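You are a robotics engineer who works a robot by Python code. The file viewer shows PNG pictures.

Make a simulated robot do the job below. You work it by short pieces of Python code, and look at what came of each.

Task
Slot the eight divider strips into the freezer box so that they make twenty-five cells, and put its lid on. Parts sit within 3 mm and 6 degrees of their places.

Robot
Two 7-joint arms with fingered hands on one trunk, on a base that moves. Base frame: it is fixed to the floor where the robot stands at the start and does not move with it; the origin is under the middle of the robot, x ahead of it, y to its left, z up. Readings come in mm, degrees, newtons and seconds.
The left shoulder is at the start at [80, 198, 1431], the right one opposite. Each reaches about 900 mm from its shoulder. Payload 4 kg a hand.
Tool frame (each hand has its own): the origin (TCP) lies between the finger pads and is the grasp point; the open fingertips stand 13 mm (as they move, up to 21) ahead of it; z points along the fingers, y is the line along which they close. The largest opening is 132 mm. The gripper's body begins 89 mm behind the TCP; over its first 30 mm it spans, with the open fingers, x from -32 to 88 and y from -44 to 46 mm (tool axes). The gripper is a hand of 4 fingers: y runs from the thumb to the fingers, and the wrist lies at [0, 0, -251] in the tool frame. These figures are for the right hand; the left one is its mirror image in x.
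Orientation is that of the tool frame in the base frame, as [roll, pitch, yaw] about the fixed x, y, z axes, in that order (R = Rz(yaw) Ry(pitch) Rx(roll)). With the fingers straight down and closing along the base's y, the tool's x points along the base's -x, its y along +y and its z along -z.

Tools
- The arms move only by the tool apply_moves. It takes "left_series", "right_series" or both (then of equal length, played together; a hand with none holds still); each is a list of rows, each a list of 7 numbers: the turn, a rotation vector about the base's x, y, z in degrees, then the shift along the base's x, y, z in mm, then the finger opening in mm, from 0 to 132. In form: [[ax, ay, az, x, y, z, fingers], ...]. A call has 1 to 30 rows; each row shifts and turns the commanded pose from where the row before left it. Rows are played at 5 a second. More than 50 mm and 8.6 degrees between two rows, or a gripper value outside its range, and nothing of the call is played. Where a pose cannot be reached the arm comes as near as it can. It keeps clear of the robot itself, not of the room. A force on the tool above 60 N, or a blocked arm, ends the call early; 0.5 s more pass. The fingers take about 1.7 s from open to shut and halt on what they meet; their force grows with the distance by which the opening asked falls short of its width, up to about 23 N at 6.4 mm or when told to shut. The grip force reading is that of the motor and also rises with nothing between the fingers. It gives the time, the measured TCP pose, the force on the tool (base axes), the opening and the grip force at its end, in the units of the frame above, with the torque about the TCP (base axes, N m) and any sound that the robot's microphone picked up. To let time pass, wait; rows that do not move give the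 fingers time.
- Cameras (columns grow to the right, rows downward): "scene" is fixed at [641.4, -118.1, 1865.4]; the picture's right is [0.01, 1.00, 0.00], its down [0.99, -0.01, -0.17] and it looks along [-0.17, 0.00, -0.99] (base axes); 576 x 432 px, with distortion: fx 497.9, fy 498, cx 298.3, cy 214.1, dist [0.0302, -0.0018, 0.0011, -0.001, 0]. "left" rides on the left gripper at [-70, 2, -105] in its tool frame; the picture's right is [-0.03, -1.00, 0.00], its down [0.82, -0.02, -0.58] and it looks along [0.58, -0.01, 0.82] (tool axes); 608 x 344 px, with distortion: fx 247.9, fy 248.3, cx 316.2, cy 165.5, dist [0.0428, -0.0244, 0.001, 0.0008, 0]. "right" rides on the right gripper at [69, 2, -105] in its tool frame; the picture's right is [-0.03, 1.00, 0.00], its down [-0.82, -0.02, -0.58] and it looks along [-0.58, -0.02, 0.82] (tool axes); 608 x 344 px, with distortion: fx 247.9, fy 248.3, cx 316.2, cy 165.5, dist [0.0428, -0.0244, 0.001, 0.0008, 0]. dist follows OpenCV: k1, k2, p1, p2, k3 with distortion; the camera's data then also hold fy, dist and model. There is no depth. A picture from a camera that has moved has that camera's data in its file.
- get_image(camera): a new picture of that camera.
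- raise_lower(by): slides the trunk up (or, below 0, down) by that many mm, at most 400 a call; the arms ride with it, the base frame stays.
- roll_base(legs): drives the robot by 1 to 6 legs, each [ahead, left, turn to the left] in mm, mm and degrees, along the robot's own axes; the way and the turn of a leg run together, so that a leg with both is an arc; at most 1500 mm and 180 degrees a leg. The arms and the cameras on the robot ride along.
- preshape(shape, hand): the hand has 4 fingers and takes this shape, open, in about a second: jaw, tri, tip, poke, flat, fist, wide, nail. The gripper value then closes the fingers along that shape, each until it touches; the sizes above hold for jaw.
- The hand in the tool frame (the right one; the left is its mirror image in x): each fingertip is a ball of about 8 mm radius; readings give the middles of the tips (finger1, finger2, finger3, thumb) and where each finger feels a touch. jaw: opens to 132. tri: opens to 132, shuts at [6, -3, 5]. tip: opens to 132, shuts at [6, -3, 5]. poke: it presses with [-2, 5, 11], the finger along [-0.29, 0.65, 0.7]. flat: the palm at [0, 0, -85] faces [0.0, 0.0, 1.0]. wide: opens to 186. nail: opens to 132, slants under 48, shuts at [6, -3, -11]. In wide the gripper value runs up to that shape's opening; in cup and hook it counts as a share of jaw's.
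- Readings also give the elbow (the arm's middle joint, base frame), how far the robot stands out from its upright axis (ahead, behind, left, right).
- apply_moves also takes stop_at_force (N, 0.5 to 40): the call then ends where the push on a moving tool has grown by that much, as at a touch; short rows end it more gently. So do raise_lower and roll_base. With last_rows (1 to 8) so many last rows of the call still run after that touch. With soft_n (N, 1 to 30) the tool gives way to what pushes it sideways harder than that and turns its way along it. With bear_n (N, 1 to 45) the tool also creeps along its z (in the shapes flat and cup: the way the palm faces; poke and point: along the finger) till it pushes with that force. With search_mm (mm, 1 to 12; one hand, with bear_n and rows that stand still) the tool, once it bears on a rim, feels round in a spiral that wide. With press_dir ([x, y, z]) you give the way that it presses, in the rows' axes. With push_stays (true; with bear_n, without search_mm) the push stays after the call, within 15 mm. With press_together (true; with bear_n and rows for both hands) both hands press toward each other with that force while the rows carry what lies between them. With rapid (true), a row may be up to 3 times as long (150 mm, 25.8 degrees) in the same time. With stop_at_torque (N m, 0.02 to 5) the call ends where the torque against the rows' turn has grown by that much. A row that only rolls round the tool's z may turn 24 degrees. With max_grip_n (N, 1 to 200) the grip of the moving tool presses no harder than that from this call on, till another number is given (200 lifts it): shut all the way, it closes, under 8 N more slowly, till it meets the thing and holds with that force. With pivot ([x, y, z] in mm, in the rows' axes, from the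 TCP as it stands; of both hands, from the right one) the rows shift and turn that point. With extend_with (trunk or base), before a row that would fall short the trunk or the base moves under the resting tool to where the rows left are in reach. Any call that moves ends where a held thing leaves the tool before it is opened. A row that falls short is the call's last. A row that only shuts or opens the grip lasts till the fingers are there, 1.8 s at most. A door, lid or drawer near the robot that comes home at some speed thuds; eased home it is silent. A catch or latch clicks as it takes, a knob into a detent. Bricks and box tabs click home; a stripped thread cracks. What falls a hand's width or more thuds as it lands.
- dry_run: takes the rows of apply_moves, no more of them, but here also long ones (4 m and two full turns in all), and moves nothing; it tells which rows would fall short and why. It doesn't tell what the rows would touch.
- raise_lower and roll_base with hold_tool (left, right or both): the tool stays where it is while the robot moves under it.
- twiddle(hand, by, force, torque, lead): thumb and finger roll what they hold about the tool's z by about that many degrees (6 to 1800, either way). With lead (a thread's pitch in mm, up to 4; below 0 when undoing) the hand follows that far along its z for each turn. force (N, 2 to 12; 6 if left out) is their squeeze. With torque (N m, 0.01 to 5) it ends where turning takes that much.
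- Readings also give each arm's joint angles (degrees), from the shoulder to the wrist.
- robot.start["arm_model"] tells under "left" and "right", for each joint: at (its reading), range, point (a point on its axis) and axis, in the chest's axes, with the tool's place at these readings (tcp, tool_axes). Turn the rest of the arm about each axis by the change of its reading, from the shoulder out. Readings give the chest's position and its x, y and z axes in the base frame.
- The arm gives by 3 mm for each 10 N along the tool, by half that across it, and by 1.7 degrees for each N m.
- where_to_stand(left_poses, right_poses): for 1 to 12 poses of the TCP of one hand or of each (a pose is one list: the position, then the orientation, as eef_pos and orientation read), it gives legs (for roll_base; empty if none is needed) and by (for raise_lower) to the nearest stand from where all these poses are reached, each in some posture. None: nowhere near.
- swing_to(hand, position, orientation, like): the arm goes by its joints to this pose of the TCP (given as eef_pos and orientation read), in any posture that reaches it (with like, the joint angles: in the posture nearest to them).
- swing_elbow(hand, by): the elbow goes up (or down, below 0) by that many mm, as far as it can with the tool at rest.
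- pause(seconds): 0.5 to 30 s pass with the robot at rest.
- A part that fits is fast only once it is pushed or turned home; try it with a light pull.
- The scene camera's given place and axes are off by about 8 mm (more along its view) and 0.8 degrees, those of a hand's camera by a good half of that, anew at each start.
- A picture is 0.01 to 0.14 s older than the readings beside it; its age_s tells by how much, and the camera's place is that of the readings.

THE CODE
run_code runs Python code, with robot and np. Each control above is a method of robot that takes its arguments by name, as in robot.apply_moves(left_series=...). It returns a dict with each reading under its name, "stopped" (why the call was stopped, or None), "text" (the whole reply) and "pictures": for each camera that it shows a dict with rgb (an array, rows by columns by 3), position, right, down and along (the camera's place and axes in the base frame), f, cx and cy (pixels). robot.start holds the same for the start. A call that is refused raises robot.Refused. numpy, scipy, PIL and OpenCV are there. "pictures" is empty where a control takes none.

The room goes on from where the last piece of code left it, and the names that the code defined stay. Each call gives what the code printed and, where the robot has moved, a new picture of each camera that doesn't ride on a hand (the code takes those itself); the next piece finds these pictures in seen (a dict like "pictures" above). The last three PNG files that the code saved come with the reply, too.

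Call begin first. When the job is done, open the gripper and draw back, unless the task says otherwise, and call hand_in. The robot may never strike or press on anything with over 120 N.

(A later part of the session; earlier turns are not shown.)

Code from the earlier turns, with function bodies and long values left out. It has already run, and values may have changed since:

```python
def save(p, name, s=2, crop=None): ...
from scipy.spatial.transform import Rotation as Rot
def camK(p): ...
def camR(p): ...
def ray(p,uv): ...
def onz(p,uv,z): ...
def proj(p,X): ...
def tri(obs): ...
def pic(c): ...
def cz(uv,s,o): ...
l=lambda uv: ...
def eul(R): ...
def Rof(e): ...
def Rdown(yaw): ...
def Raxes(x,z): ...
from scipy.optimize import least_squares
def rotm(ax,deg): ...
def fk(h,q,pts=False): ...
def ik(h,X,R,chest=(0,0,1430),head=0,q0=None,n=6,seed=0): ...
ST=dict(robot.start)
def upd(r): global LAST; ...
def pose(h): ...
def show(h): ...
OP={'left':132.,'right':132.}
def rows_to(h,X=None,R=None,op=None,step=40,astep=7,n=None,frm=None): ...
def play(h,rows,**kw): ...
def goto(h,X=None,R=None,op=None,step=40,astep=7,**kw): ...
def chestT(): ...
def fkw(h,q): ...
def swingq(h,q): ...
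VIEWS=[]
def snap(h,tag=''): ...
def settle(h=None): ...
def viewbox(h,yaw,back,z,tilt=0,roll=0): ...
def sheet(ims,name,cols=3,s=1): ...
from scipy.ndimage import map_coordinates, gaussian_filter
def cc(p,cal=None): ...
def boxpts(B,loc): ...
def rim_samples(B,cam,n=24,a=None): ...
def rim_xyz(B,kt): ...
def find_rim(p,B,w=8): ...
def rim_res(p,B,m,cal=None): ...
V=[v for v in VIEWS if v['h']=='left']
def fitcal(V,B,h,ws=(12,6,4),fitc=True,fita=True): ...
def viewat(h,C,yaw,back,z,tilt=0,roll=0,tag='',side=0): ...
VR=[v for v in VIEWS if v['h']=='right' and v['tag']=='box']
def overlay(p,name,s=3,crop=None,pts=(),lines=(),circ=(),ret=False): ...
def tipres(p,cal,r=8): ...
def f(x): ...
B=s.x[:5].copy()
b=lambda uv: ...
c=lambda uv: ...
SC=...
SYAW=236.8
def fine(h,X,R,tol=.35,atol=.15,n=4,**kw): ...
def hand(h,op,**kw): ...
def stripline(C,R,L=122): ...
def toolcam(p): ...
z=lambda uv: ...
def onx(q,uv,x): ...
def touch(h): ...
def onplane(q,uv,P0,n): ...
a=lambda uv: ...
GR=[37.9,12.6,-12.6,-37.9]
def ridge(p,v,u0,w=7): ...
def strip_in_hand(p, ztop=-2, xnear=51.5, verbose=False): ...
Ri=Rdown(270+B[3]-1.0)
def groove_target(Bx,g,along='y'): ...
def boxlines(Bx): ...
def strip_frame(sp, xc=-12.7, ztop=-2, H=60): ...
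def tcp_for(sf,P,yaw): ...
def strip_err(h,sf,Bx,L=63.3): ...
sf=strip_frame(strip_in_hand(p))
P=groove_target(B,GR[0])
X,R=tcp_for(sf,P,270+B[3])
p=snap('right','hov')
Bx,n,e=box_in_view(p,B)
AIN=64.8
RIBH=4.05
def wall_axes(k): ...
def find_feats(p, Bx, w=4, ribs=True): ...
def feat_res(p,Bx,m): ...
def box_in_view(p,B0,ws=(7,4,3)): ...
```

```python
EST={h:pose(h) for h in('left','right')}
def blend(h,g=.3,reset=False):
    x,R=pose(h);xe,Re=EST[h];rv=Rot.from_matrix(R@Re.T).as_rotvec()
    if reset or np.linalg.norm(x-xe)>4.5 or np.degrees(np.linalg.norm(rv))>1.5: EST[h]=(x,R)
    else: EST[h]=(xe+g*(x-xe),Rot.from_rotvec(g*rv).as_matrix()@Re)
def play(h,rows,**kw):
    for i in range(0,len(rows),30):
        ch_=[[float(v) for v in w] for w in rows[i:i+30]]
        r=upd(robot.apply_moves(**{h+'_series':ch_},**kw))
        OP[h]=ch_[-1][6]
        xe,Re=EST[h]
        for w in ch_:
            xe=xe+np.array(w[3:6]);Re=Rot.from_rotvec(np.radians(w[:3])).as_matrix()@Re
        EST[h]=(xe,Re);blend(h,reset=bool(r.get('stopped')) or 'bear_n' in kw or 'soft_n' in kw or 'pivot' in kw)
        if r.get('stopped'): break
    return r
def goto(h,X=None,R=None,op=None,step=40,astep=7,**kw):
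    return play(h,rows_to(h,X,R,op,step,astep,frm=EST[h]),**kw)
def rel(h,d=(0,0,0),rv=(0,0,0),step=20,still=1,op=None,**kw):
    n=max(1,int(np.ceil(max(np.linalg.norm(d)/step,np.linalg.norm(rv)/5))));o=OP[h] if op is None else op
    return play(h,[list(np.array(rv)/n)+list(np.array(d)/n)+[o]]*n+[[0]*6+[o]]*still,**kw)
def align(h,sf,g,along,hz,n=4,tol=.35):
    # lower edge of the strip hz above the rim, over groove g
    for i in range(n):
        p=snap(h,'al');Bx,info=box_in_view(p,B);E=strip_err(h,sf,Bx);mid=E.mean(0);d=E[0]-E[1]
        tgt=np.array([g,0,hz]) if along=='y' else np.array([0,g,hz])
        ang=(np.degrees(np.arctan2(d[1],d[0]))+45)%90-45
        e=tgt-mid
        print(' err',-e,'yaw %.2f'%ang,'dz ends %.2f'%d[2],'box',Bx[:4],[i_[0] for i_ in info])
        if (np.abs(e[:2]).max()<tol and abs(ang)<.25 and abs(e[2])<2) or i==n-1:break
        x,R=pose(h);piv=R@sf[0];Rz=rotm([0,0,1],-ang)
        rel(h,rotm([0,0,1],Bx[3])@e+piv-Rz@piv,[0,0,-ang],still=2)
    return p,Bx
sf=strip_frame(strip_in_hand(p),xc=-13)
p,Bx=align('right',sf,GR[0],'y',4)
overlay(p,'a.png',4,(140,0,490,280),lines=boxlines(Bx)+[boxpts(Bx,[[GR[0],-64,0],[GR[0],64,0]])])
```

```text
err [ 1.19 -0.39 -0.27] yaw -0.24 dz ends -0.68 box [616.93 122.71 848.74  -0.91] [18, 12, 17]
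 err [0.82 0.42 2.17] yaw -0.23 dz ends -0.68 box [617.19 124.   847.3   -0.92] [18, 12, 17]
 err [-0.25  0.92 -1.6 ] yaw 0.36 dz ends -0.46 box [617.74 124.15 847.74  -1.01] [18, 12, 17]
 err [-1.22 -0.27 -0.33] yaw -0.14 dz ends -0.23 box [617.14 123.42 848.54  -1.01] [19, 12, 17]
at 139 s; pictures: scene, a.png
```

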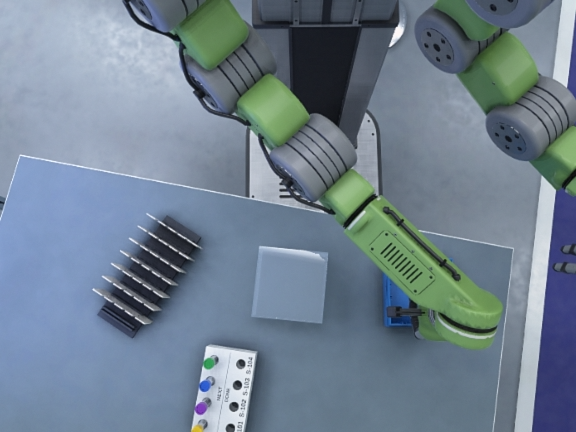

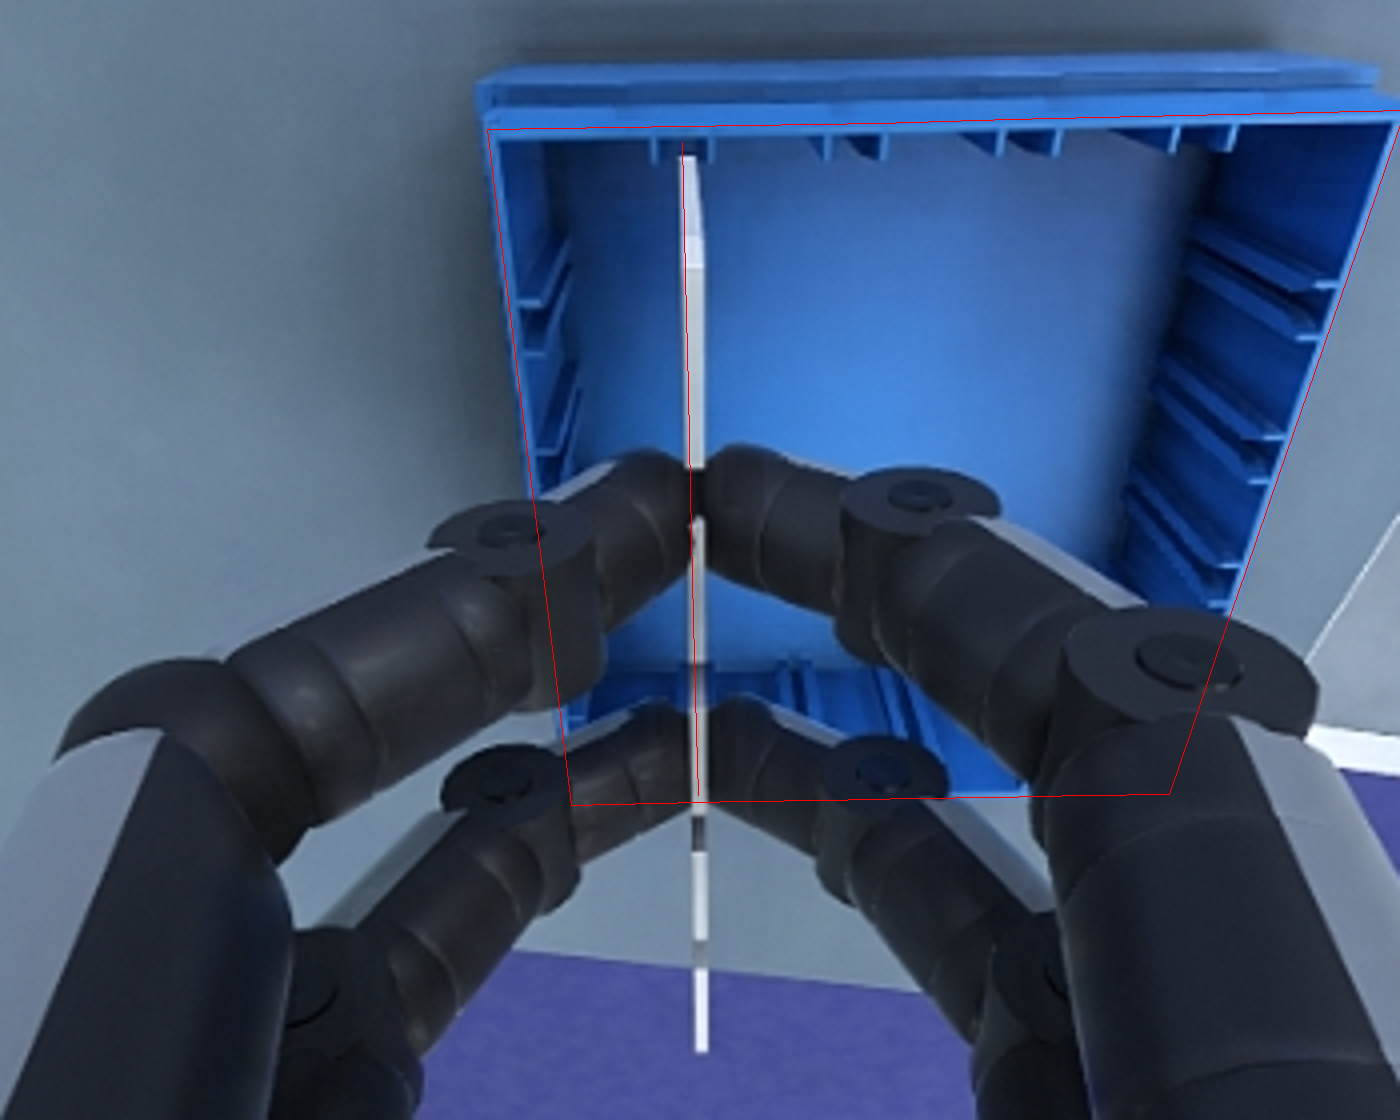

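```python
def frc(h): return np.array(ST.get(h+'_mean force') if (h+'_mean force') in LAST else ST[h+'_wrist_force'])
rel('right',(0,0,-20),step=3,still=3,stop_at_force=4);show('right');print(frc('right'))
p=snap('right','in');save(p,'a.png',4,(140,0,490,280))
if not ST['stopped']:
    rel('right',(0,0,-38),step=3,still=3,stop_at_force=4);show('right');print(frc('right'),touch('right'))
    p=snap('right','in');save(p,'b.png',4,(140,0,490,280))
```

```text
right pos [654.5 109.2 889.2] ori [179.3   0.2 -90.1] F [0.8 1.  0.6] T [0.   0.01 0.03] open 0.2 grip 22.9 q [ -44.   26.   38.   26.   36. -109. -101.]
[-0.44  0.28 -0.46]
STOPPED: stopped in row 13 (right hand): the force on the tool changed by as much as was asked; the commanded pose now lies on the row's line, as far along as the tool got
right pos [654.4 109.6 860.3] ori [179.3   0.  -90.1] F [-0.6  0.   2.7] T [-0.05  0.03  0.04] open 0.2 grip 23.1 q [ -44.   28.   32.   25.   33. -103. -104.]
[-0.6  0.   2.7] [[19.4, 2.2, 3.1], [-18.2, 0.2, 5.0], [-19.3, -1.3, 3.5], [18.5, 0.8, 4.6]]
at 144 s; pictures: scene, a.png, b.png
```

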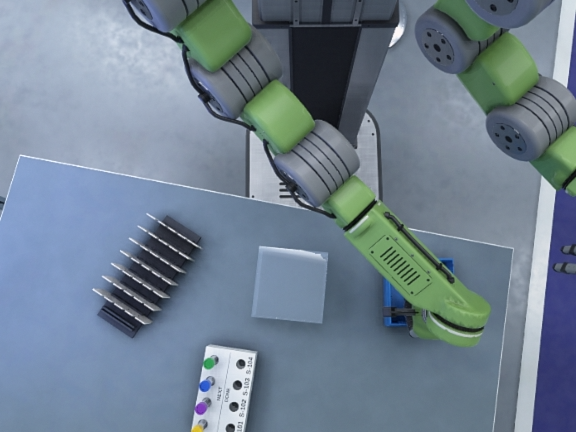

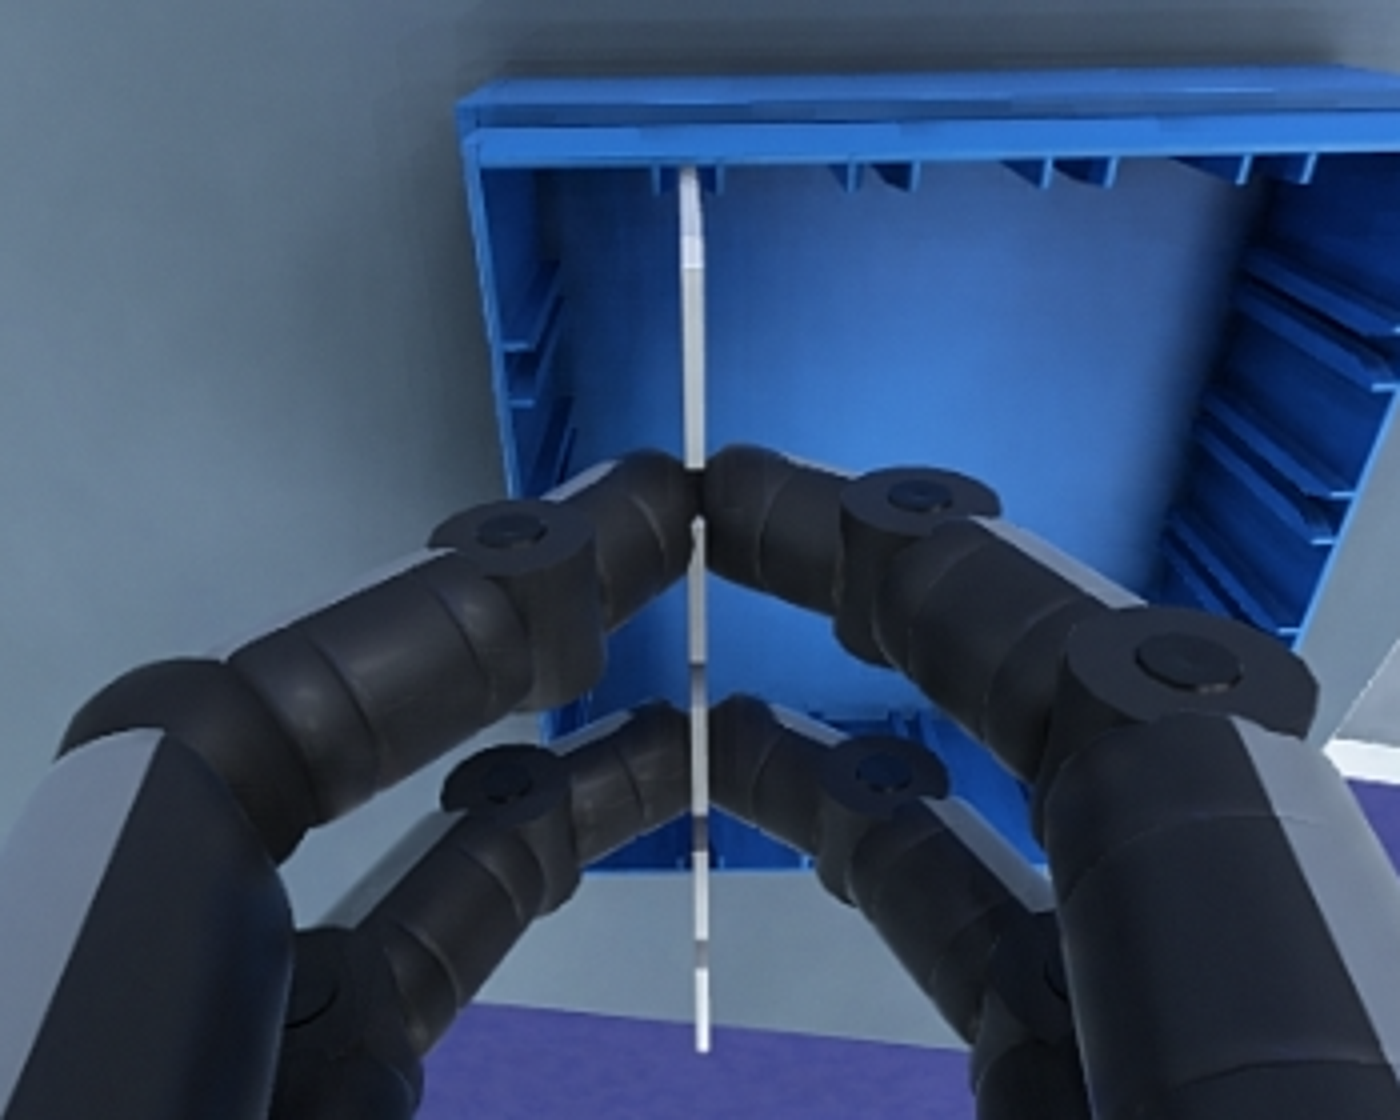

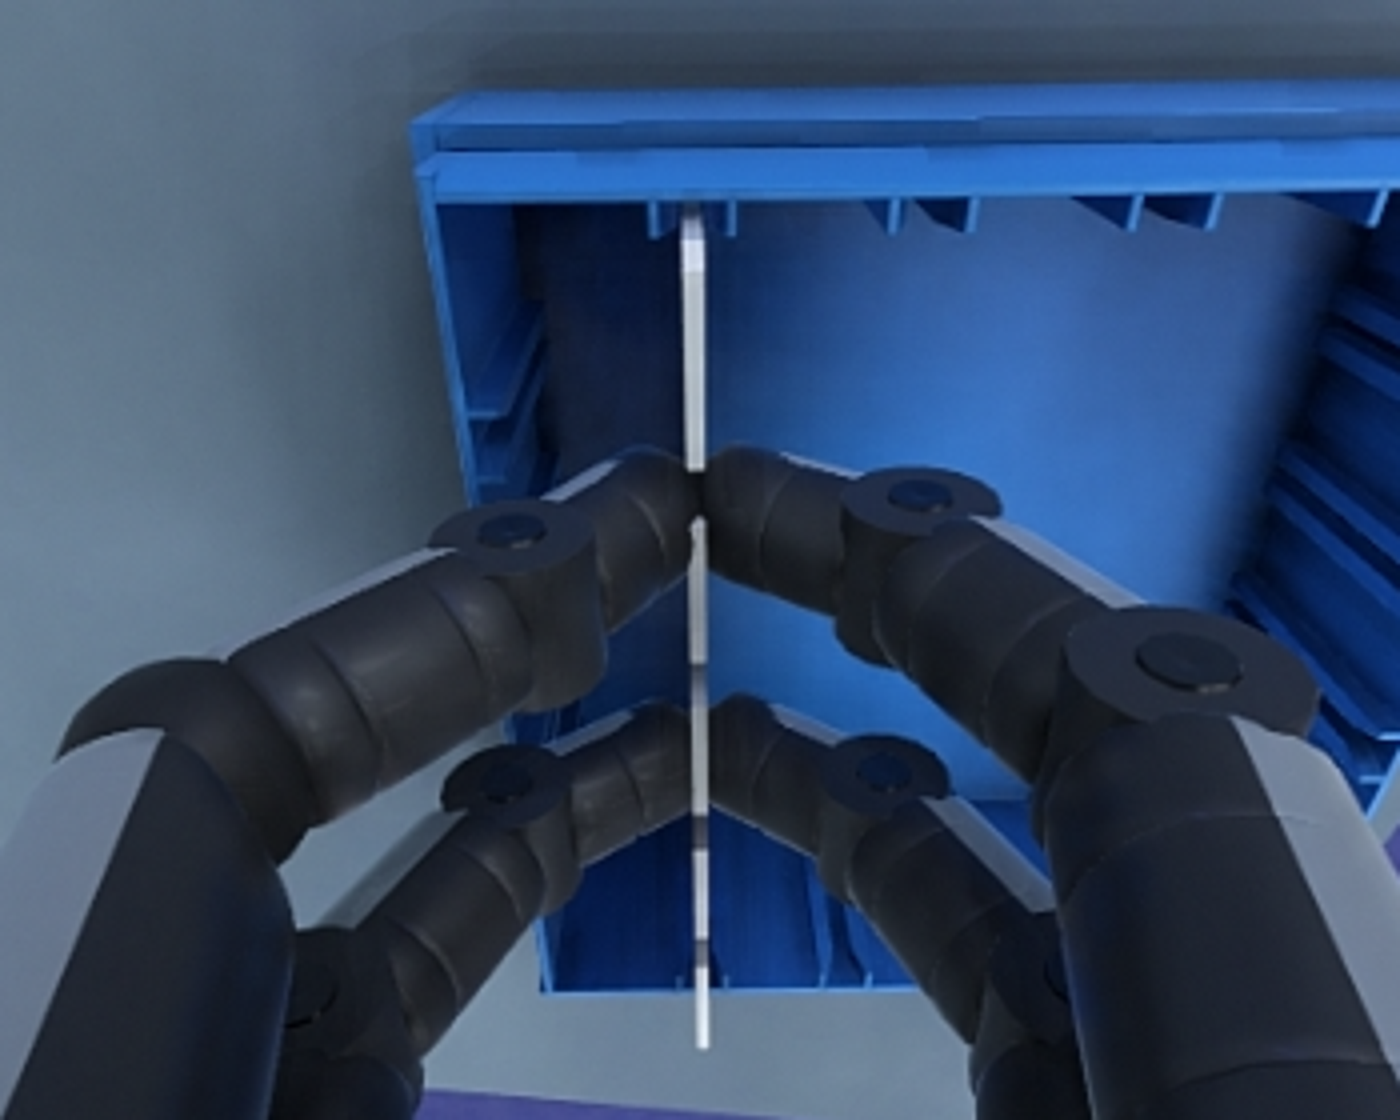

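```python
play('right',[[0]*6+[8]]*2);show('right')
rel('right',(0,0,20),step=5,still=0);rel('right',(0,0,35),step=12,still=2);show('right')
p=snap('right','chk');Bx,info=box_in_view(p,B);print(Bx,info)
overlay(p,'a.png',4,(140,0,490,280),lines=[boxpts(Bx,[[GR[0],-61,15],[GR[0],61,15]])])
```

```text
right pos [653.4 109.5 861. ] ori [179.3   0.1 -90.1] F [-0.4  0.2  0.8] T [0.01 0.01 0.  ] open 8.1 grip 0.1 q [ -44.   28.   32.   26.   33. -103. -104.]
right pos [654.3 108.9 914.4] ori [179.4   0.2 -90.1] F [ 0.2 -0.1 -0.1] T [-0.02 -0.02  0.  ] open 8.3 grip 0.1 q [ -44.   24.   43.   26.   38. -114.  -99.]
[616.33 125.49 848.28  -1.3   66.04] [(20, -0.07, 0.12), (9, 0.11, 0.12), (16, -0.02, 0.24)]
at 148 s; pictures: scene, a.png
```

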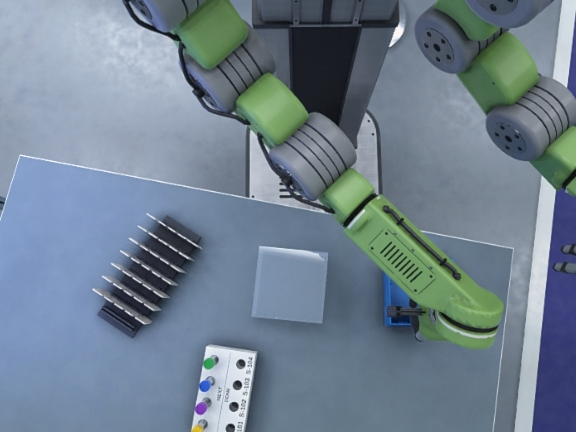

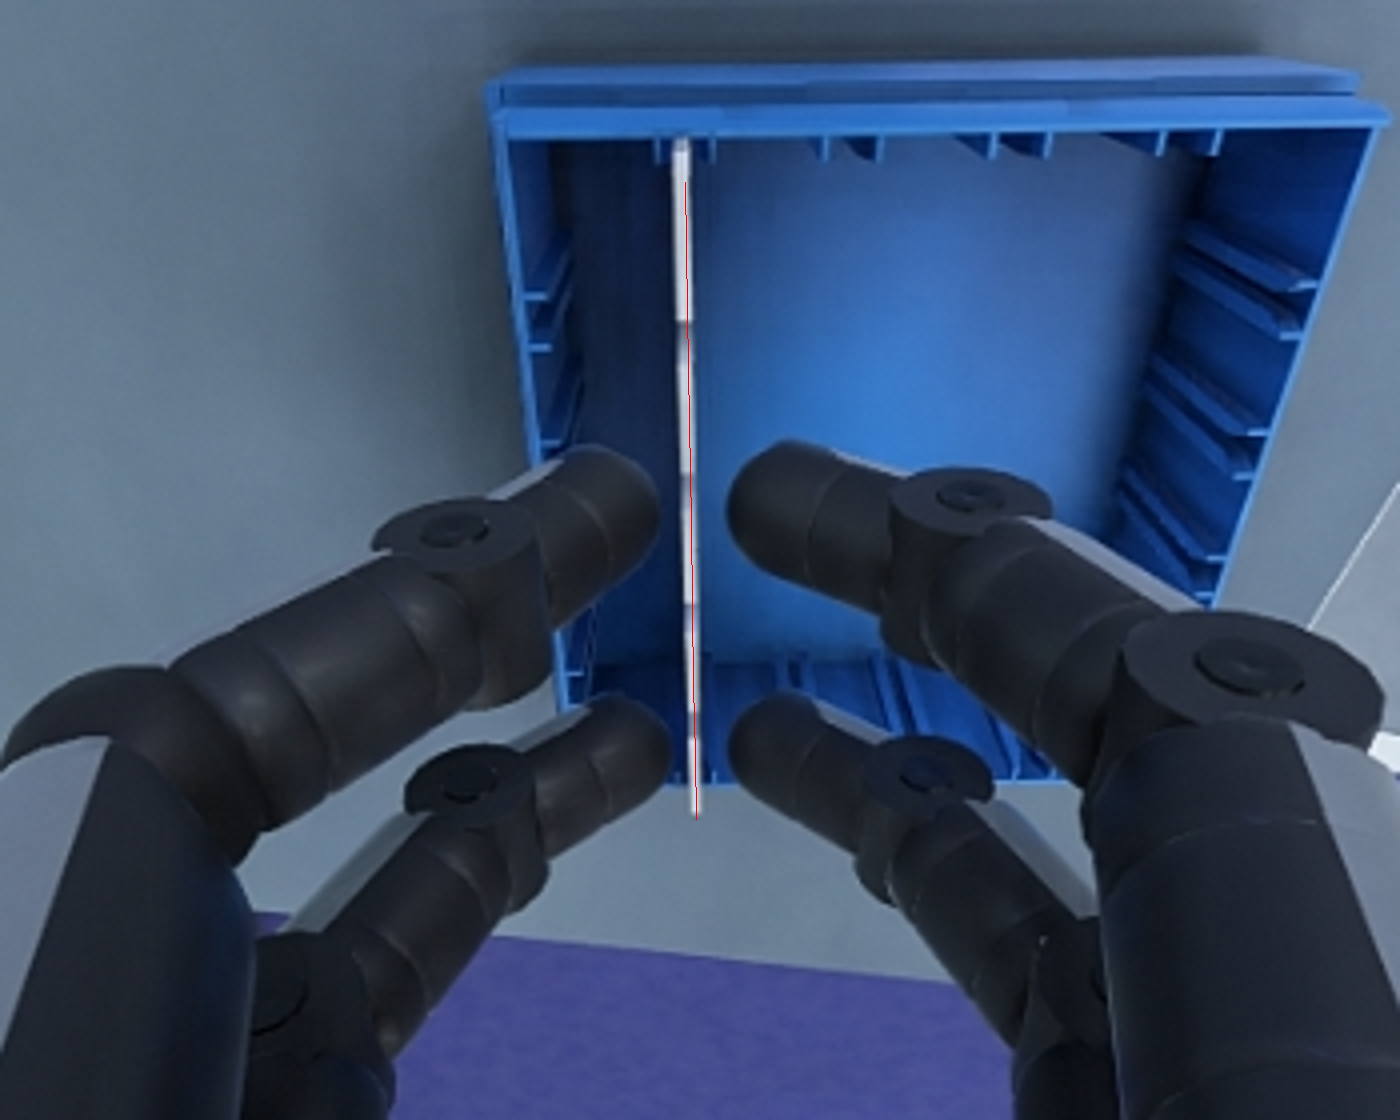

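```python
SZ=866.3
def topline(p,ztop,y0=0,ya=0,xs=np.arange(-70,48,2.),w=9):
    qt=toolcam(p);sg=1 if p['h']=='right' else -1;P=[]
    for xx in xs:
        u=proj(qt,[sg*xx,y0+ya*sg*xx,ztop])[0];v=int(round(u[1]))
        if v<2:continue
        uc,wd,st=ridge(p,v,u[0],w)
        X=onz(qt,[uc,v],ztop)[0];wmm=wd*((X-qt['position'])@qt['along'])/248
        if st>10 and 1.2<wmm<3.2:P.append(X[:2])
    P=np.array(P);s=least_squares(lambda c:c[0]+c[1]*P[:,0]-P[:,1],[np.median(P[:,1]),0],loss='cauchy',f_scale=.2)
    return s.x[0],s.x[1],int((np.abs(s.fun)<.4).sum())
def pick(k,zg=865.8):
    Rp=Rdown(SYAW+1.0);X=np.r_[SC[k],SZ]+Rdown(SYAW)[:,0]*12.7
    goto('right',X+[0,0,70],Rp,op=8)
    if ST['stopped']:return False
    goto('right',X+[0,0,20],Rp,step=15);rel('right',still=1)
    p=snap('right','hover');y0,ya,n=topline(p,EST['right'][0][2]-SZ);print('hover y0 %.2f yaw %.2f n %d'%(y0,np.degrees(ya),n))
    if n<20 or abs(y0)>4:
        save(p,'a.png',2.5);return False
    d=Rp[:,1]*(y0-0.8);d[2]=zg-EST['right'][0][2]
    rel('right',d*[1,1,0]+[0,0,-5],still=0);rel('right',[0,0,d[2]+5],step=3,still=2,stop_at_force=2.5);show('right');print(touch('right'))
    t=touch('right')
    play('right',[[0]*6+[0]]*3);print(ST['right_finger_force'],touch('right'))
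    rel('right',(0,0,12),step=3,still=0,stop_at_force=6)
    if ST['stopped']:return False
    rel('right',(0,0,18),step=6,still=0,stop_at_force=6)
    if ST['stopped']:return False
    rel('right',(0,0,85),step=25,still=1);show('right')
    return True
def to_rack():
    x=EST['right'][0]
    goto('right',(x[0],x[1]-20,975),step=25)
    goto('right',(645,-250,985),Rdown(250))
def near_end(p,sp,zb=55):
    qt=toolcam(p);sg=1 if p['h']=='right' else -1
    u=proj(qt,[sg*50,sp[0]+sp[1]*sg*50+sp[2]*(zb+2),zb])[0]
    vv=np.arange(max(1,u[1]-14),u[1]+14,.1);pr_=map_coordinates(p['rgb'][...,0].astype(float),[vv,np.full_like(vv,u[0])],order=1)
    g=np.gradient(gaussian_filter(pr_,6));v=vv[np.argmax(g)]
    return onz(qt,[u[0],v],zb)[0][0]
def to_box(g):
    goto('right',(645,-250,985),Rdown(250))
    X=groove_target(B,g)+Rdown(270)[:,0]*12.7;X[2]=922
    goto('right',X+[0,-15,50],Rdown(270));goto('right',X,Rdown(270),step=15);rel('right',still=1)
    p=snap('right','hov');sp=strip_in_hand(p,verbose=True);xn=near_end(p,sp);print('near end',xn)
    return p,sp,xn
to_rack();ok=pick(7);print(ok)
p=snap('right','held');save(p,'b.png',2.5)
```

```text
hover y0 -1.83 yaw 1.04 n 44
right pos [ 632.9 -492.3  865. ] ori [-179.9    0.1 -122.2] F [ 0.7  0.9 -0.3] T [0.04 0.02 0.02] open 8.3 grip 0.1 q [  31.   -9.   57.   48.   40. -118. -140.]
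None
23.3 [[18.6, 1.5, 4.0], [-17.9, 0.8, 5.3], [-18.0, -1.0, 3.8], [18.9, -1.0, 4.7]]
right pos [ 633.8 -492.8  982.6] ori [-179.8    0.1 -122.2] F [-0.5 -0.3 -0.5] T [-0.04  0.01  0.01] open 0.2 grip 23.0 q [  31.  -12.   77.   44.   53. -139. -126.]
True
at 163 s; pictures: scene, b.png
```

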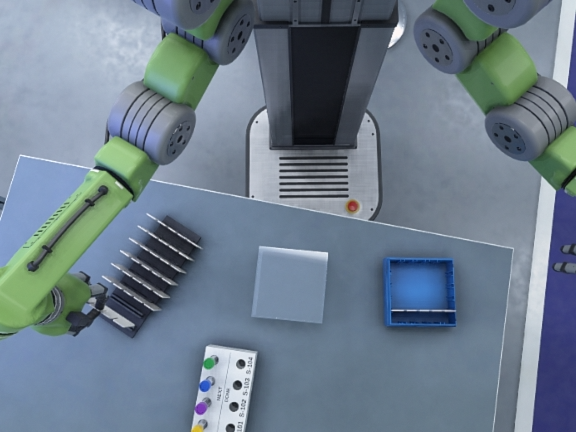

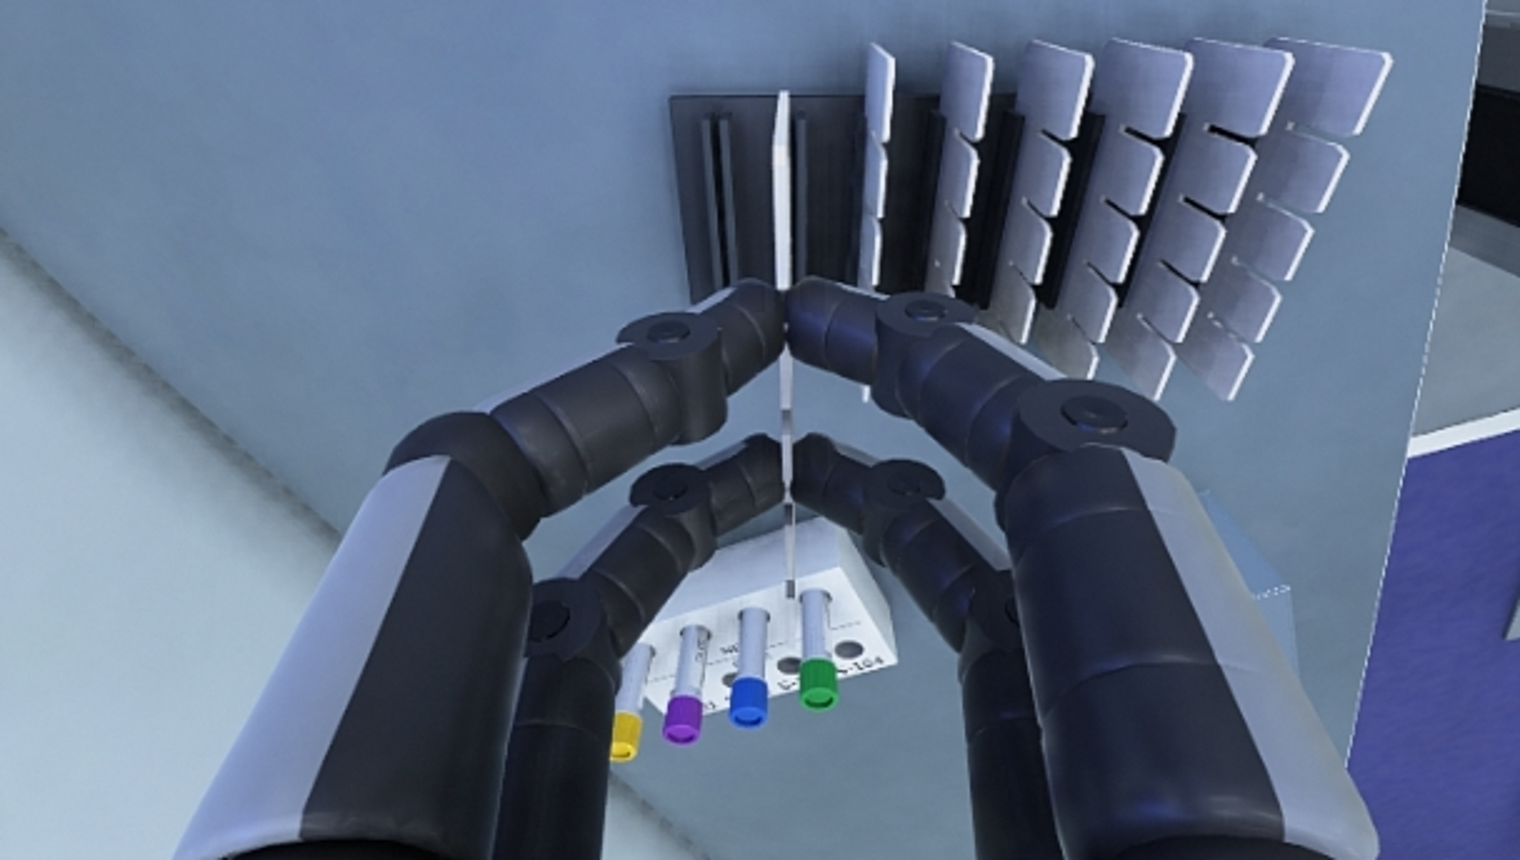

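```python
def hover_align(g):
    p,sp,xn=to_box(g)
    sf=strip_frame(sp,xc=xn-63.3,ztop=-1.5)
    P=groove_target(B,g);P[2]=B[2]+6
    X,R=tcp_for(sf,P,270+B[3]);goto('right',X,R,step=8);rel('right',still=1)
    p,Bx=align('right',sf,g,'y',5,n=3,tol=.9)
    overlay(p,'a.png',3.5,(120,0,520,280),lines=boxlines(Bx)+[boxpts(Bx,[[g,-64,0],[g,64,0]])])
    return sf,Bx
B[:2]=(616.8,124.3);B[3]=-1.1
sf,Bx=hover_align(GR[1])
```

```text
strip y0 0.28 yaw 0.94 roll -0.15 n 45 16
near end 51.93775711179836
 err [ 0.27 -2.2  -0.07] yaw 0.13 dz ends 0.44 box [616.87 124.63 848.43  -1.17] [17, 11, 14]
 err [1.18 1.03 0.75] yaw 0.18 dz ends 0.44 box [616.59 124.82 848.31  -1.22] [18, 11, 14]
 err [ 0.29  0.68 -2.66] yaw 0.11 dz ends 0.44 box [616.39 124.44 848.32  -1.15] [17, 11, 14]
at 172 s; pictures: scene, a.png
```

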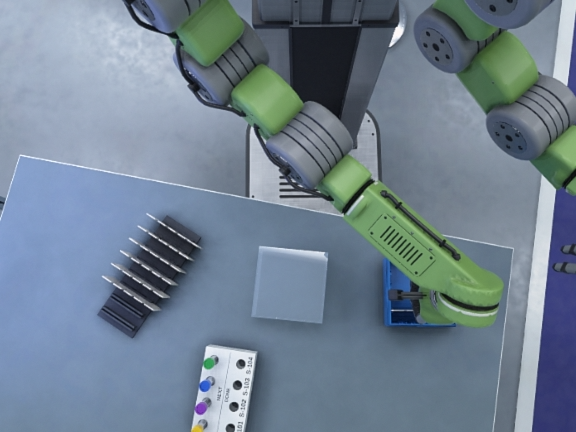

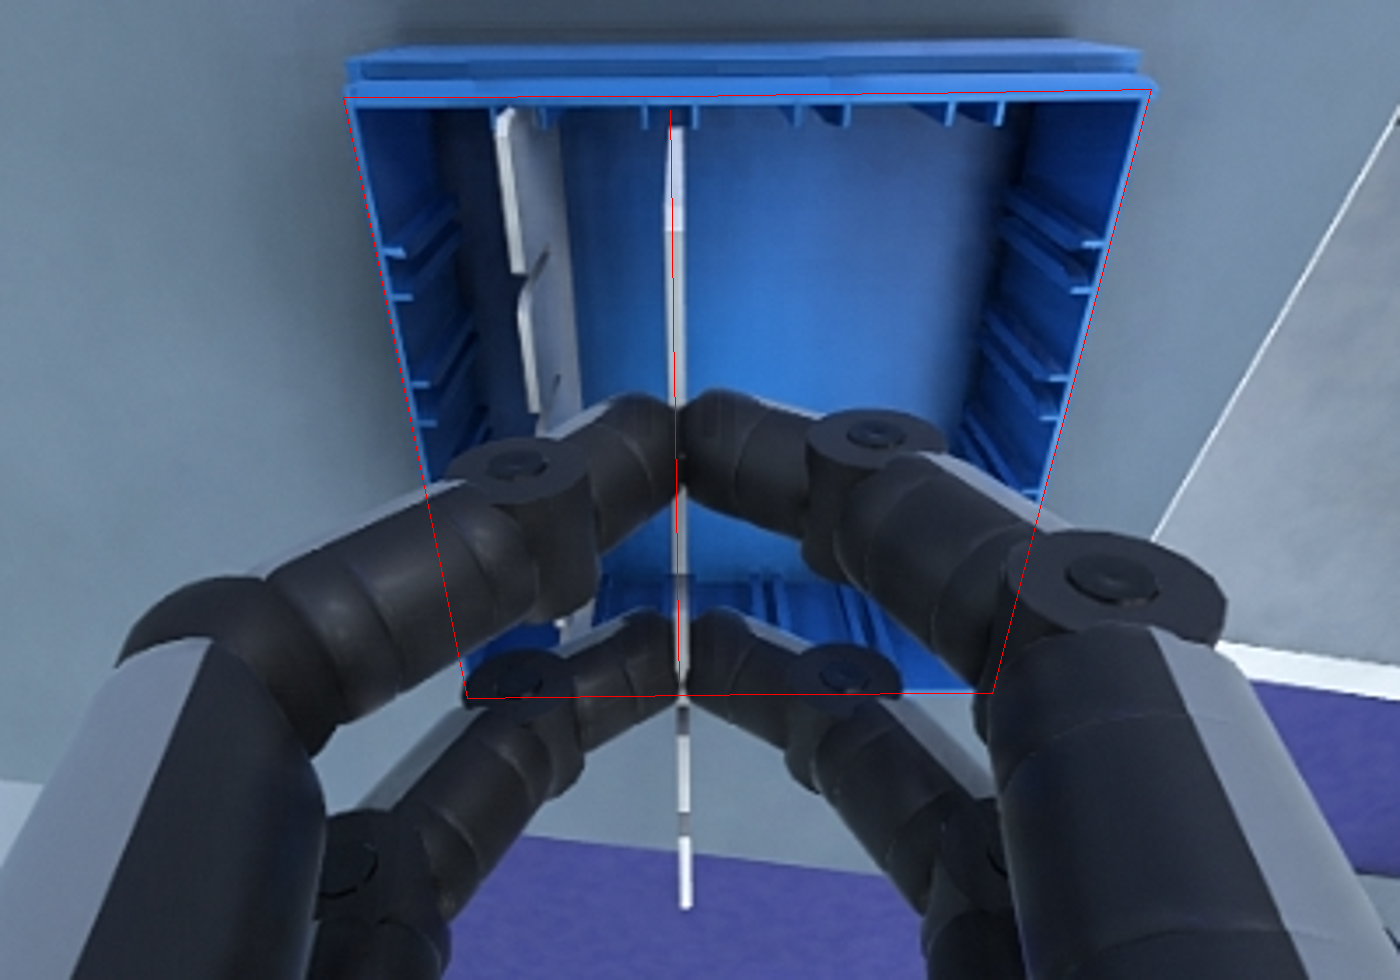

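```python
for v in VIEWS[-5:]:
    print(v['tag'],end=' ');sp=strip_in_hand(v,verbose=True)
p=VIEWS[-1];qt=toolcam(p)
for zz in (0,10,20,30,40,50):
    u=proj(qt,[51.5,0,zz])[0];v=int(round(u[1]));r_=ridge(p,v,u[0]);print(zz,u,r_,onx(qt,[r_[0],v],51.5))
save(p,'a.png',10,(280,10,350,130))
```

```text
held strip y0 2.00 yaw 0.20 roll 0.00 n 14 0
hov strip y0 0.28 yaw 0.94 roll -0.15 n 45 16
al strip y0 0.32 yaw 0.94 roll -0.13 n 45 16
al strip y0 0.64 yaw 0.94 roll -0.02 n 47 16
al strip y0 1.58 yaw 0.88 roll -0.59 n 37 15
0 [305.84  58.1 ] (np.float64(310.7000000000029), np.float64(2.4000000000005457), np.float64(0.07384393325651217)) [51.5   1.88 -0.07]
10 [306.53  52.76] (np.float64(310.8500000000027), np.float64(2.5000000000005684), np.float64(0.7283597145722354)) [51.5   1.82  9.26]
20 [307.12  48.2 ] (np.float64(311.60000000000264), np.float64(3.400000000000773), np.float64(5.819356994108347)) [51.5   2.02 20.16]
30 [307.63  44.25] (np.float64(311.8500000000027), np.float64(2.9000000000006594), np.float64(10.4652059047136)) [51.5   2.04 30.34]
40 [308.07  40.8 ] (np.float64(312.3500000000026), np.float64(3.7000000000008413), np.float64(56.65067515660027)) [51.5   2.22 39.  ]
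50 [308.46  37.76] (np.float64(312.3500000000026), np.float64(3.7000000000008413), np.float64(59.15494201254404)) [51.5   2.14 48.77]
at 172 s; pictures: a.png
```

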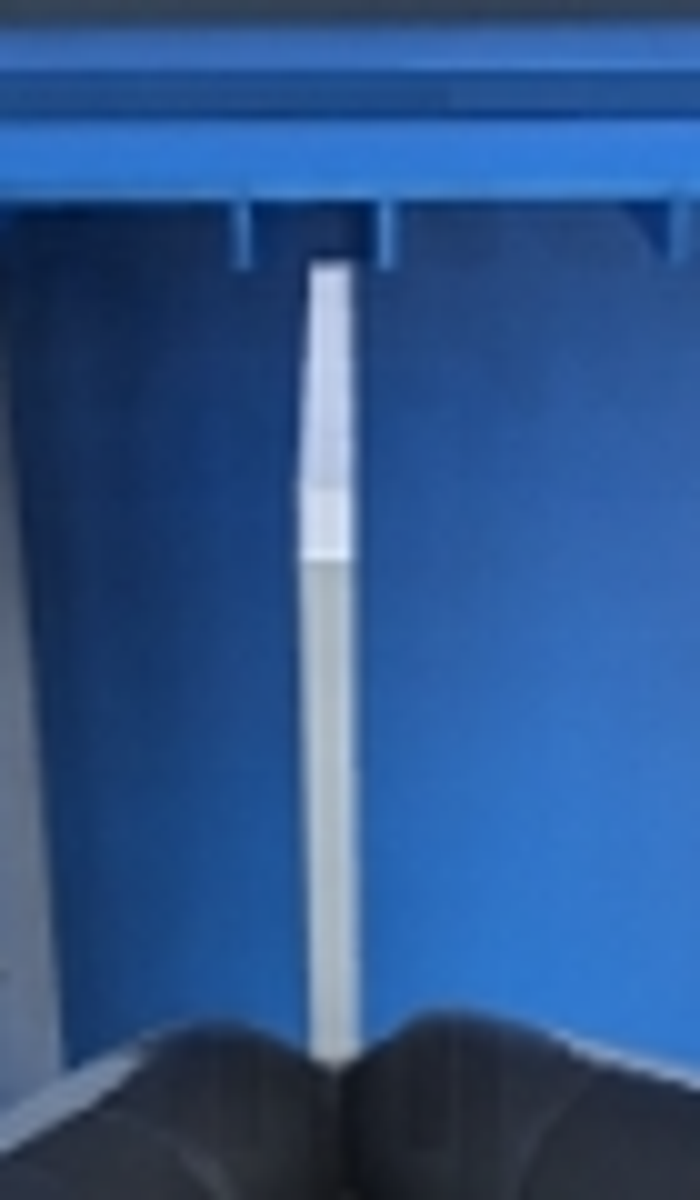

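```python
def insert_low(g,zrel=867.5):
    p=snap('right','al');sp=strip_in_hand(p,verbose=True);sf=strip_frame(sp,xc=near_end(p,sp)-63.3,ztop=-1.5)
    Bx,info=box_in_view(p,B);mid=strip_err('right',sf,Bx).mean(0);e=np.array([g,0,0])-mid;print('err',-e)
    if np.abs(e[:2]).max()>2.5: return False
    d=rotm([0,0,1],Bx[3])@(e*[1,1,0])*.7
    z0=EST['right'][0][2];n=int((z0-zrel)/3)+1
    rows=[[0,0,0,d[0],d[1],0,0]]+[[0,0,0,0,0,(zrel-z0)/n,0]]*n+[[0]*7]*3
    play('right',rows,stop_at_force=4);show('right');print(frc('right'))
    p=snap('right','in');save(p,'a.png',3,(90,0,560,300))
    if ST['stopped']:return False
    play('right',[[0]*6+[6]]*3);print(frc('right'),touch('right'))
    rel('right',(0,0,15),step=5,still=0);rel('right',(0,0,40),step=14,still=2,op=12)
    p=snap('right','chk');Bx,info=box_in_view(p,B);print(Bx,info)
    overlay(p,'b.png',3,(90,0,560,300),lines=[boxpts(Bx,[[g_,-61,14.5],[g_,61,14.5]]) for g_ in GR if g_>=g])
    return True
print(insert_low(GR[1]))
```

```text
strip y0 1.58 yaw 0.88 roll -0.54 n 37 13
err [-0.62  1.    2.34]
right pos [629.  112.7 866.9] ori [179.9  -0.2 -90.1] F [-0.3 -0.6  0.3] T [ 0.01 -0.02 -0.05] open 0.2 grip 23.2 q [ -46.   20.   43.   25.   33. -106. -100.]
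[ 0.03  0.04 -0.24]
[-0.15 -0.08 -0.08] None
[614.62 125.94 848.23  -1.17  66.04] [(13, -0.09, 0.17), (9, 0.1, 0.13), (12, -0.1, 0.28)]
True
at 180 s; pictures: scene, a.png, b.png
```

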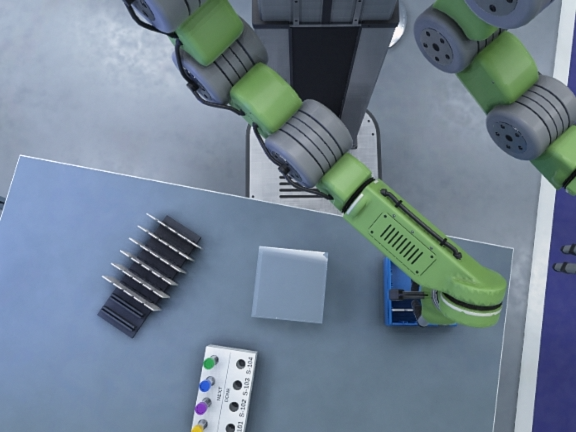

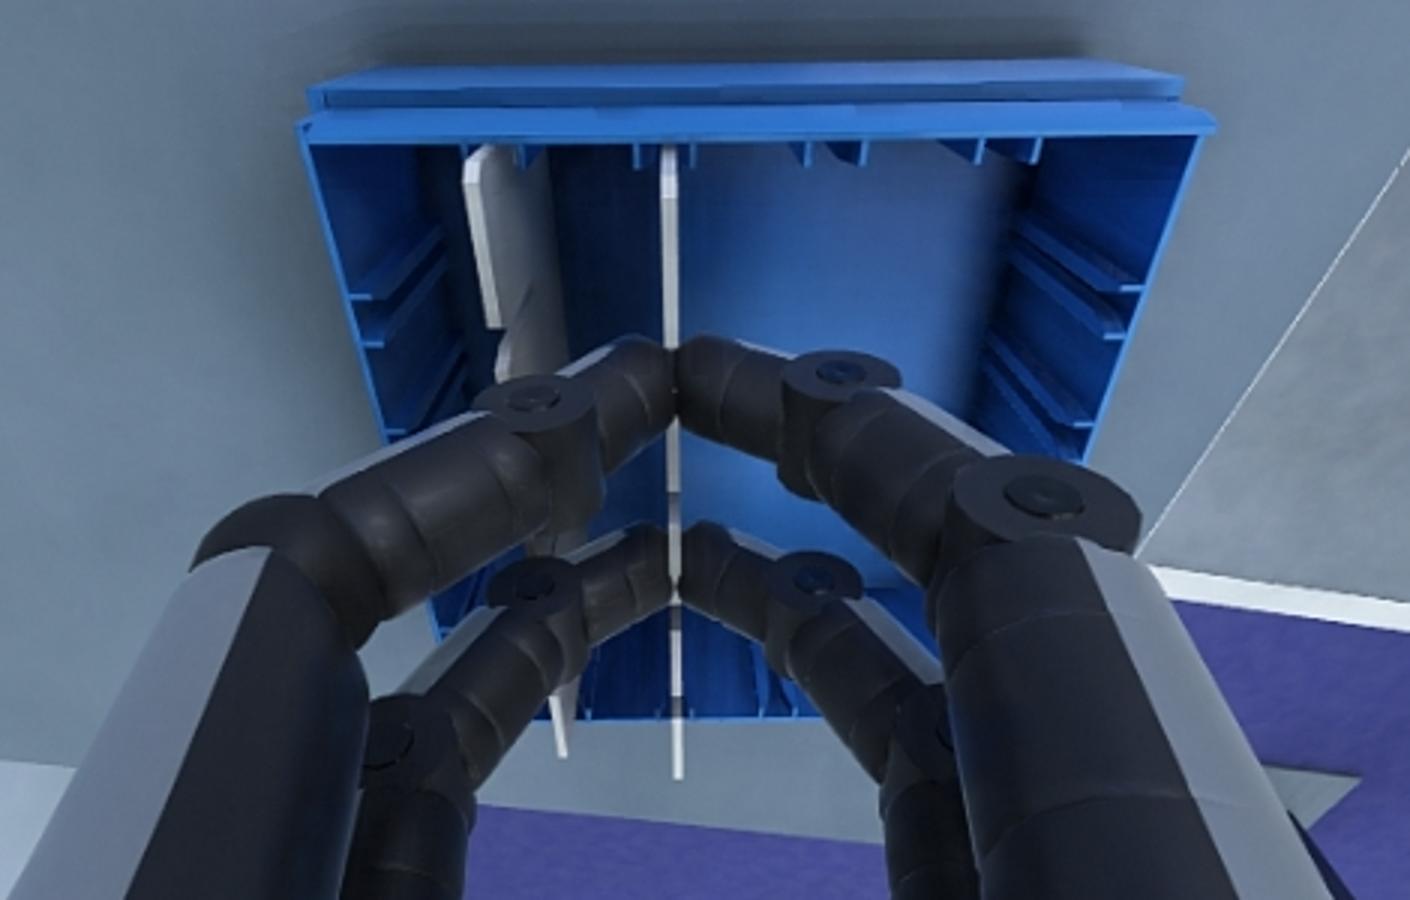

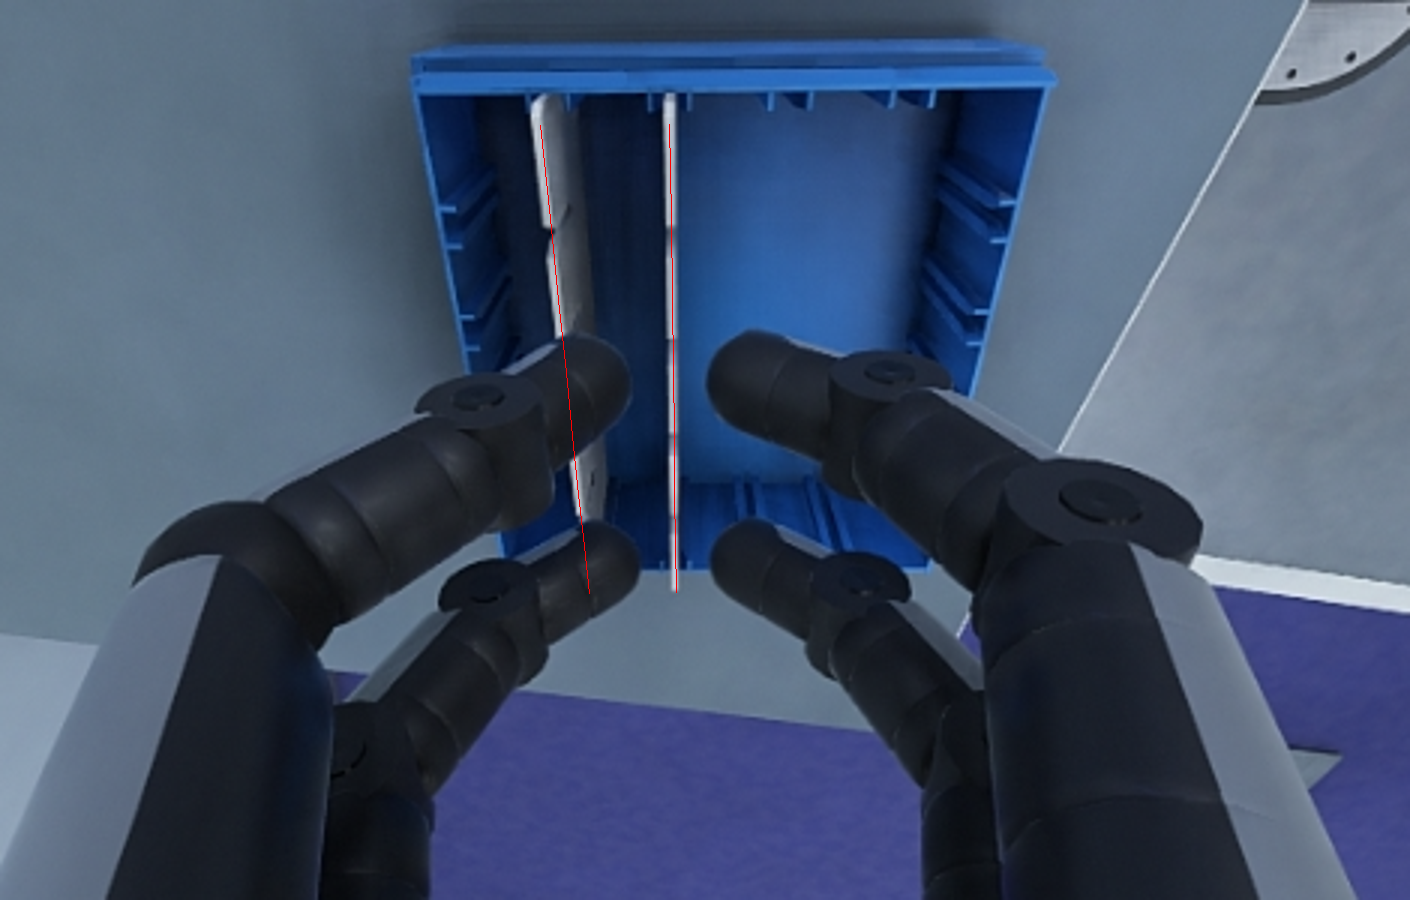

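```python
B[:2]=(615,125.6);B[3]=-1.15
to_rack();ok=pick(6,865.3);print(ok)
if ok: sf,Bx=hover_align(GR[2])
```

```text
hover y0 -0.21 yaw 0.84 n 50
STOPPED: stopped in row 8 (right hand): the force on the tool changed by as much as was asked; the commanded pose now lies on the row's line, as far along as the tool got
right pos [ 606.3 -474.2  865.4] ori [-179.9    0.1 -122.4] F [-1.5 -0.6  0.8] T [ 0.03  0.04 -0.01] open 8.1 grip 0.0 q [  31.  -18.   62.   51.   40. -118. -139.]
[None, [-18.2, 30.7, -1.1], None, None]
23.3 [[17.5, 1.1, 3.9], [-18.2, 1.0, 4.1], [-17.6, -0.8, 5.6], [19.0, -1.0, 3.9]]
right pos [ 605.  -474.7  980.2] ori [-179.8    0.2 -122.4] F [0.3 0.  0.4] T [0.   0.01 0.02] open 0.0 grip 23.0 q [  31.  -23.   83.   48.   54. -139. -125.]
True
strip y0 1.26 yaw 0.49 roll -0.08 n 47 16
near end 50.29522277128004
 err [-1.32 -2.17  0.38] yaw 0.16 dz ends -0.22 box [616.32 125.81 847.35  -1.16] [14, 9, 12]
 err [ 0.71  0.72 -0.4 ] yaw -0.35 dz ends 0.00 box [615.44 126.67 847.2   -1.14] [17, 9, 14]
 err [-0.84  0.75  0.89] yaw 0.12 dz ends 0.22 box [616.37 125.8  846.79  -1.11] [2, 9, 12]
at 204 s; pictures: scene, a.png
```

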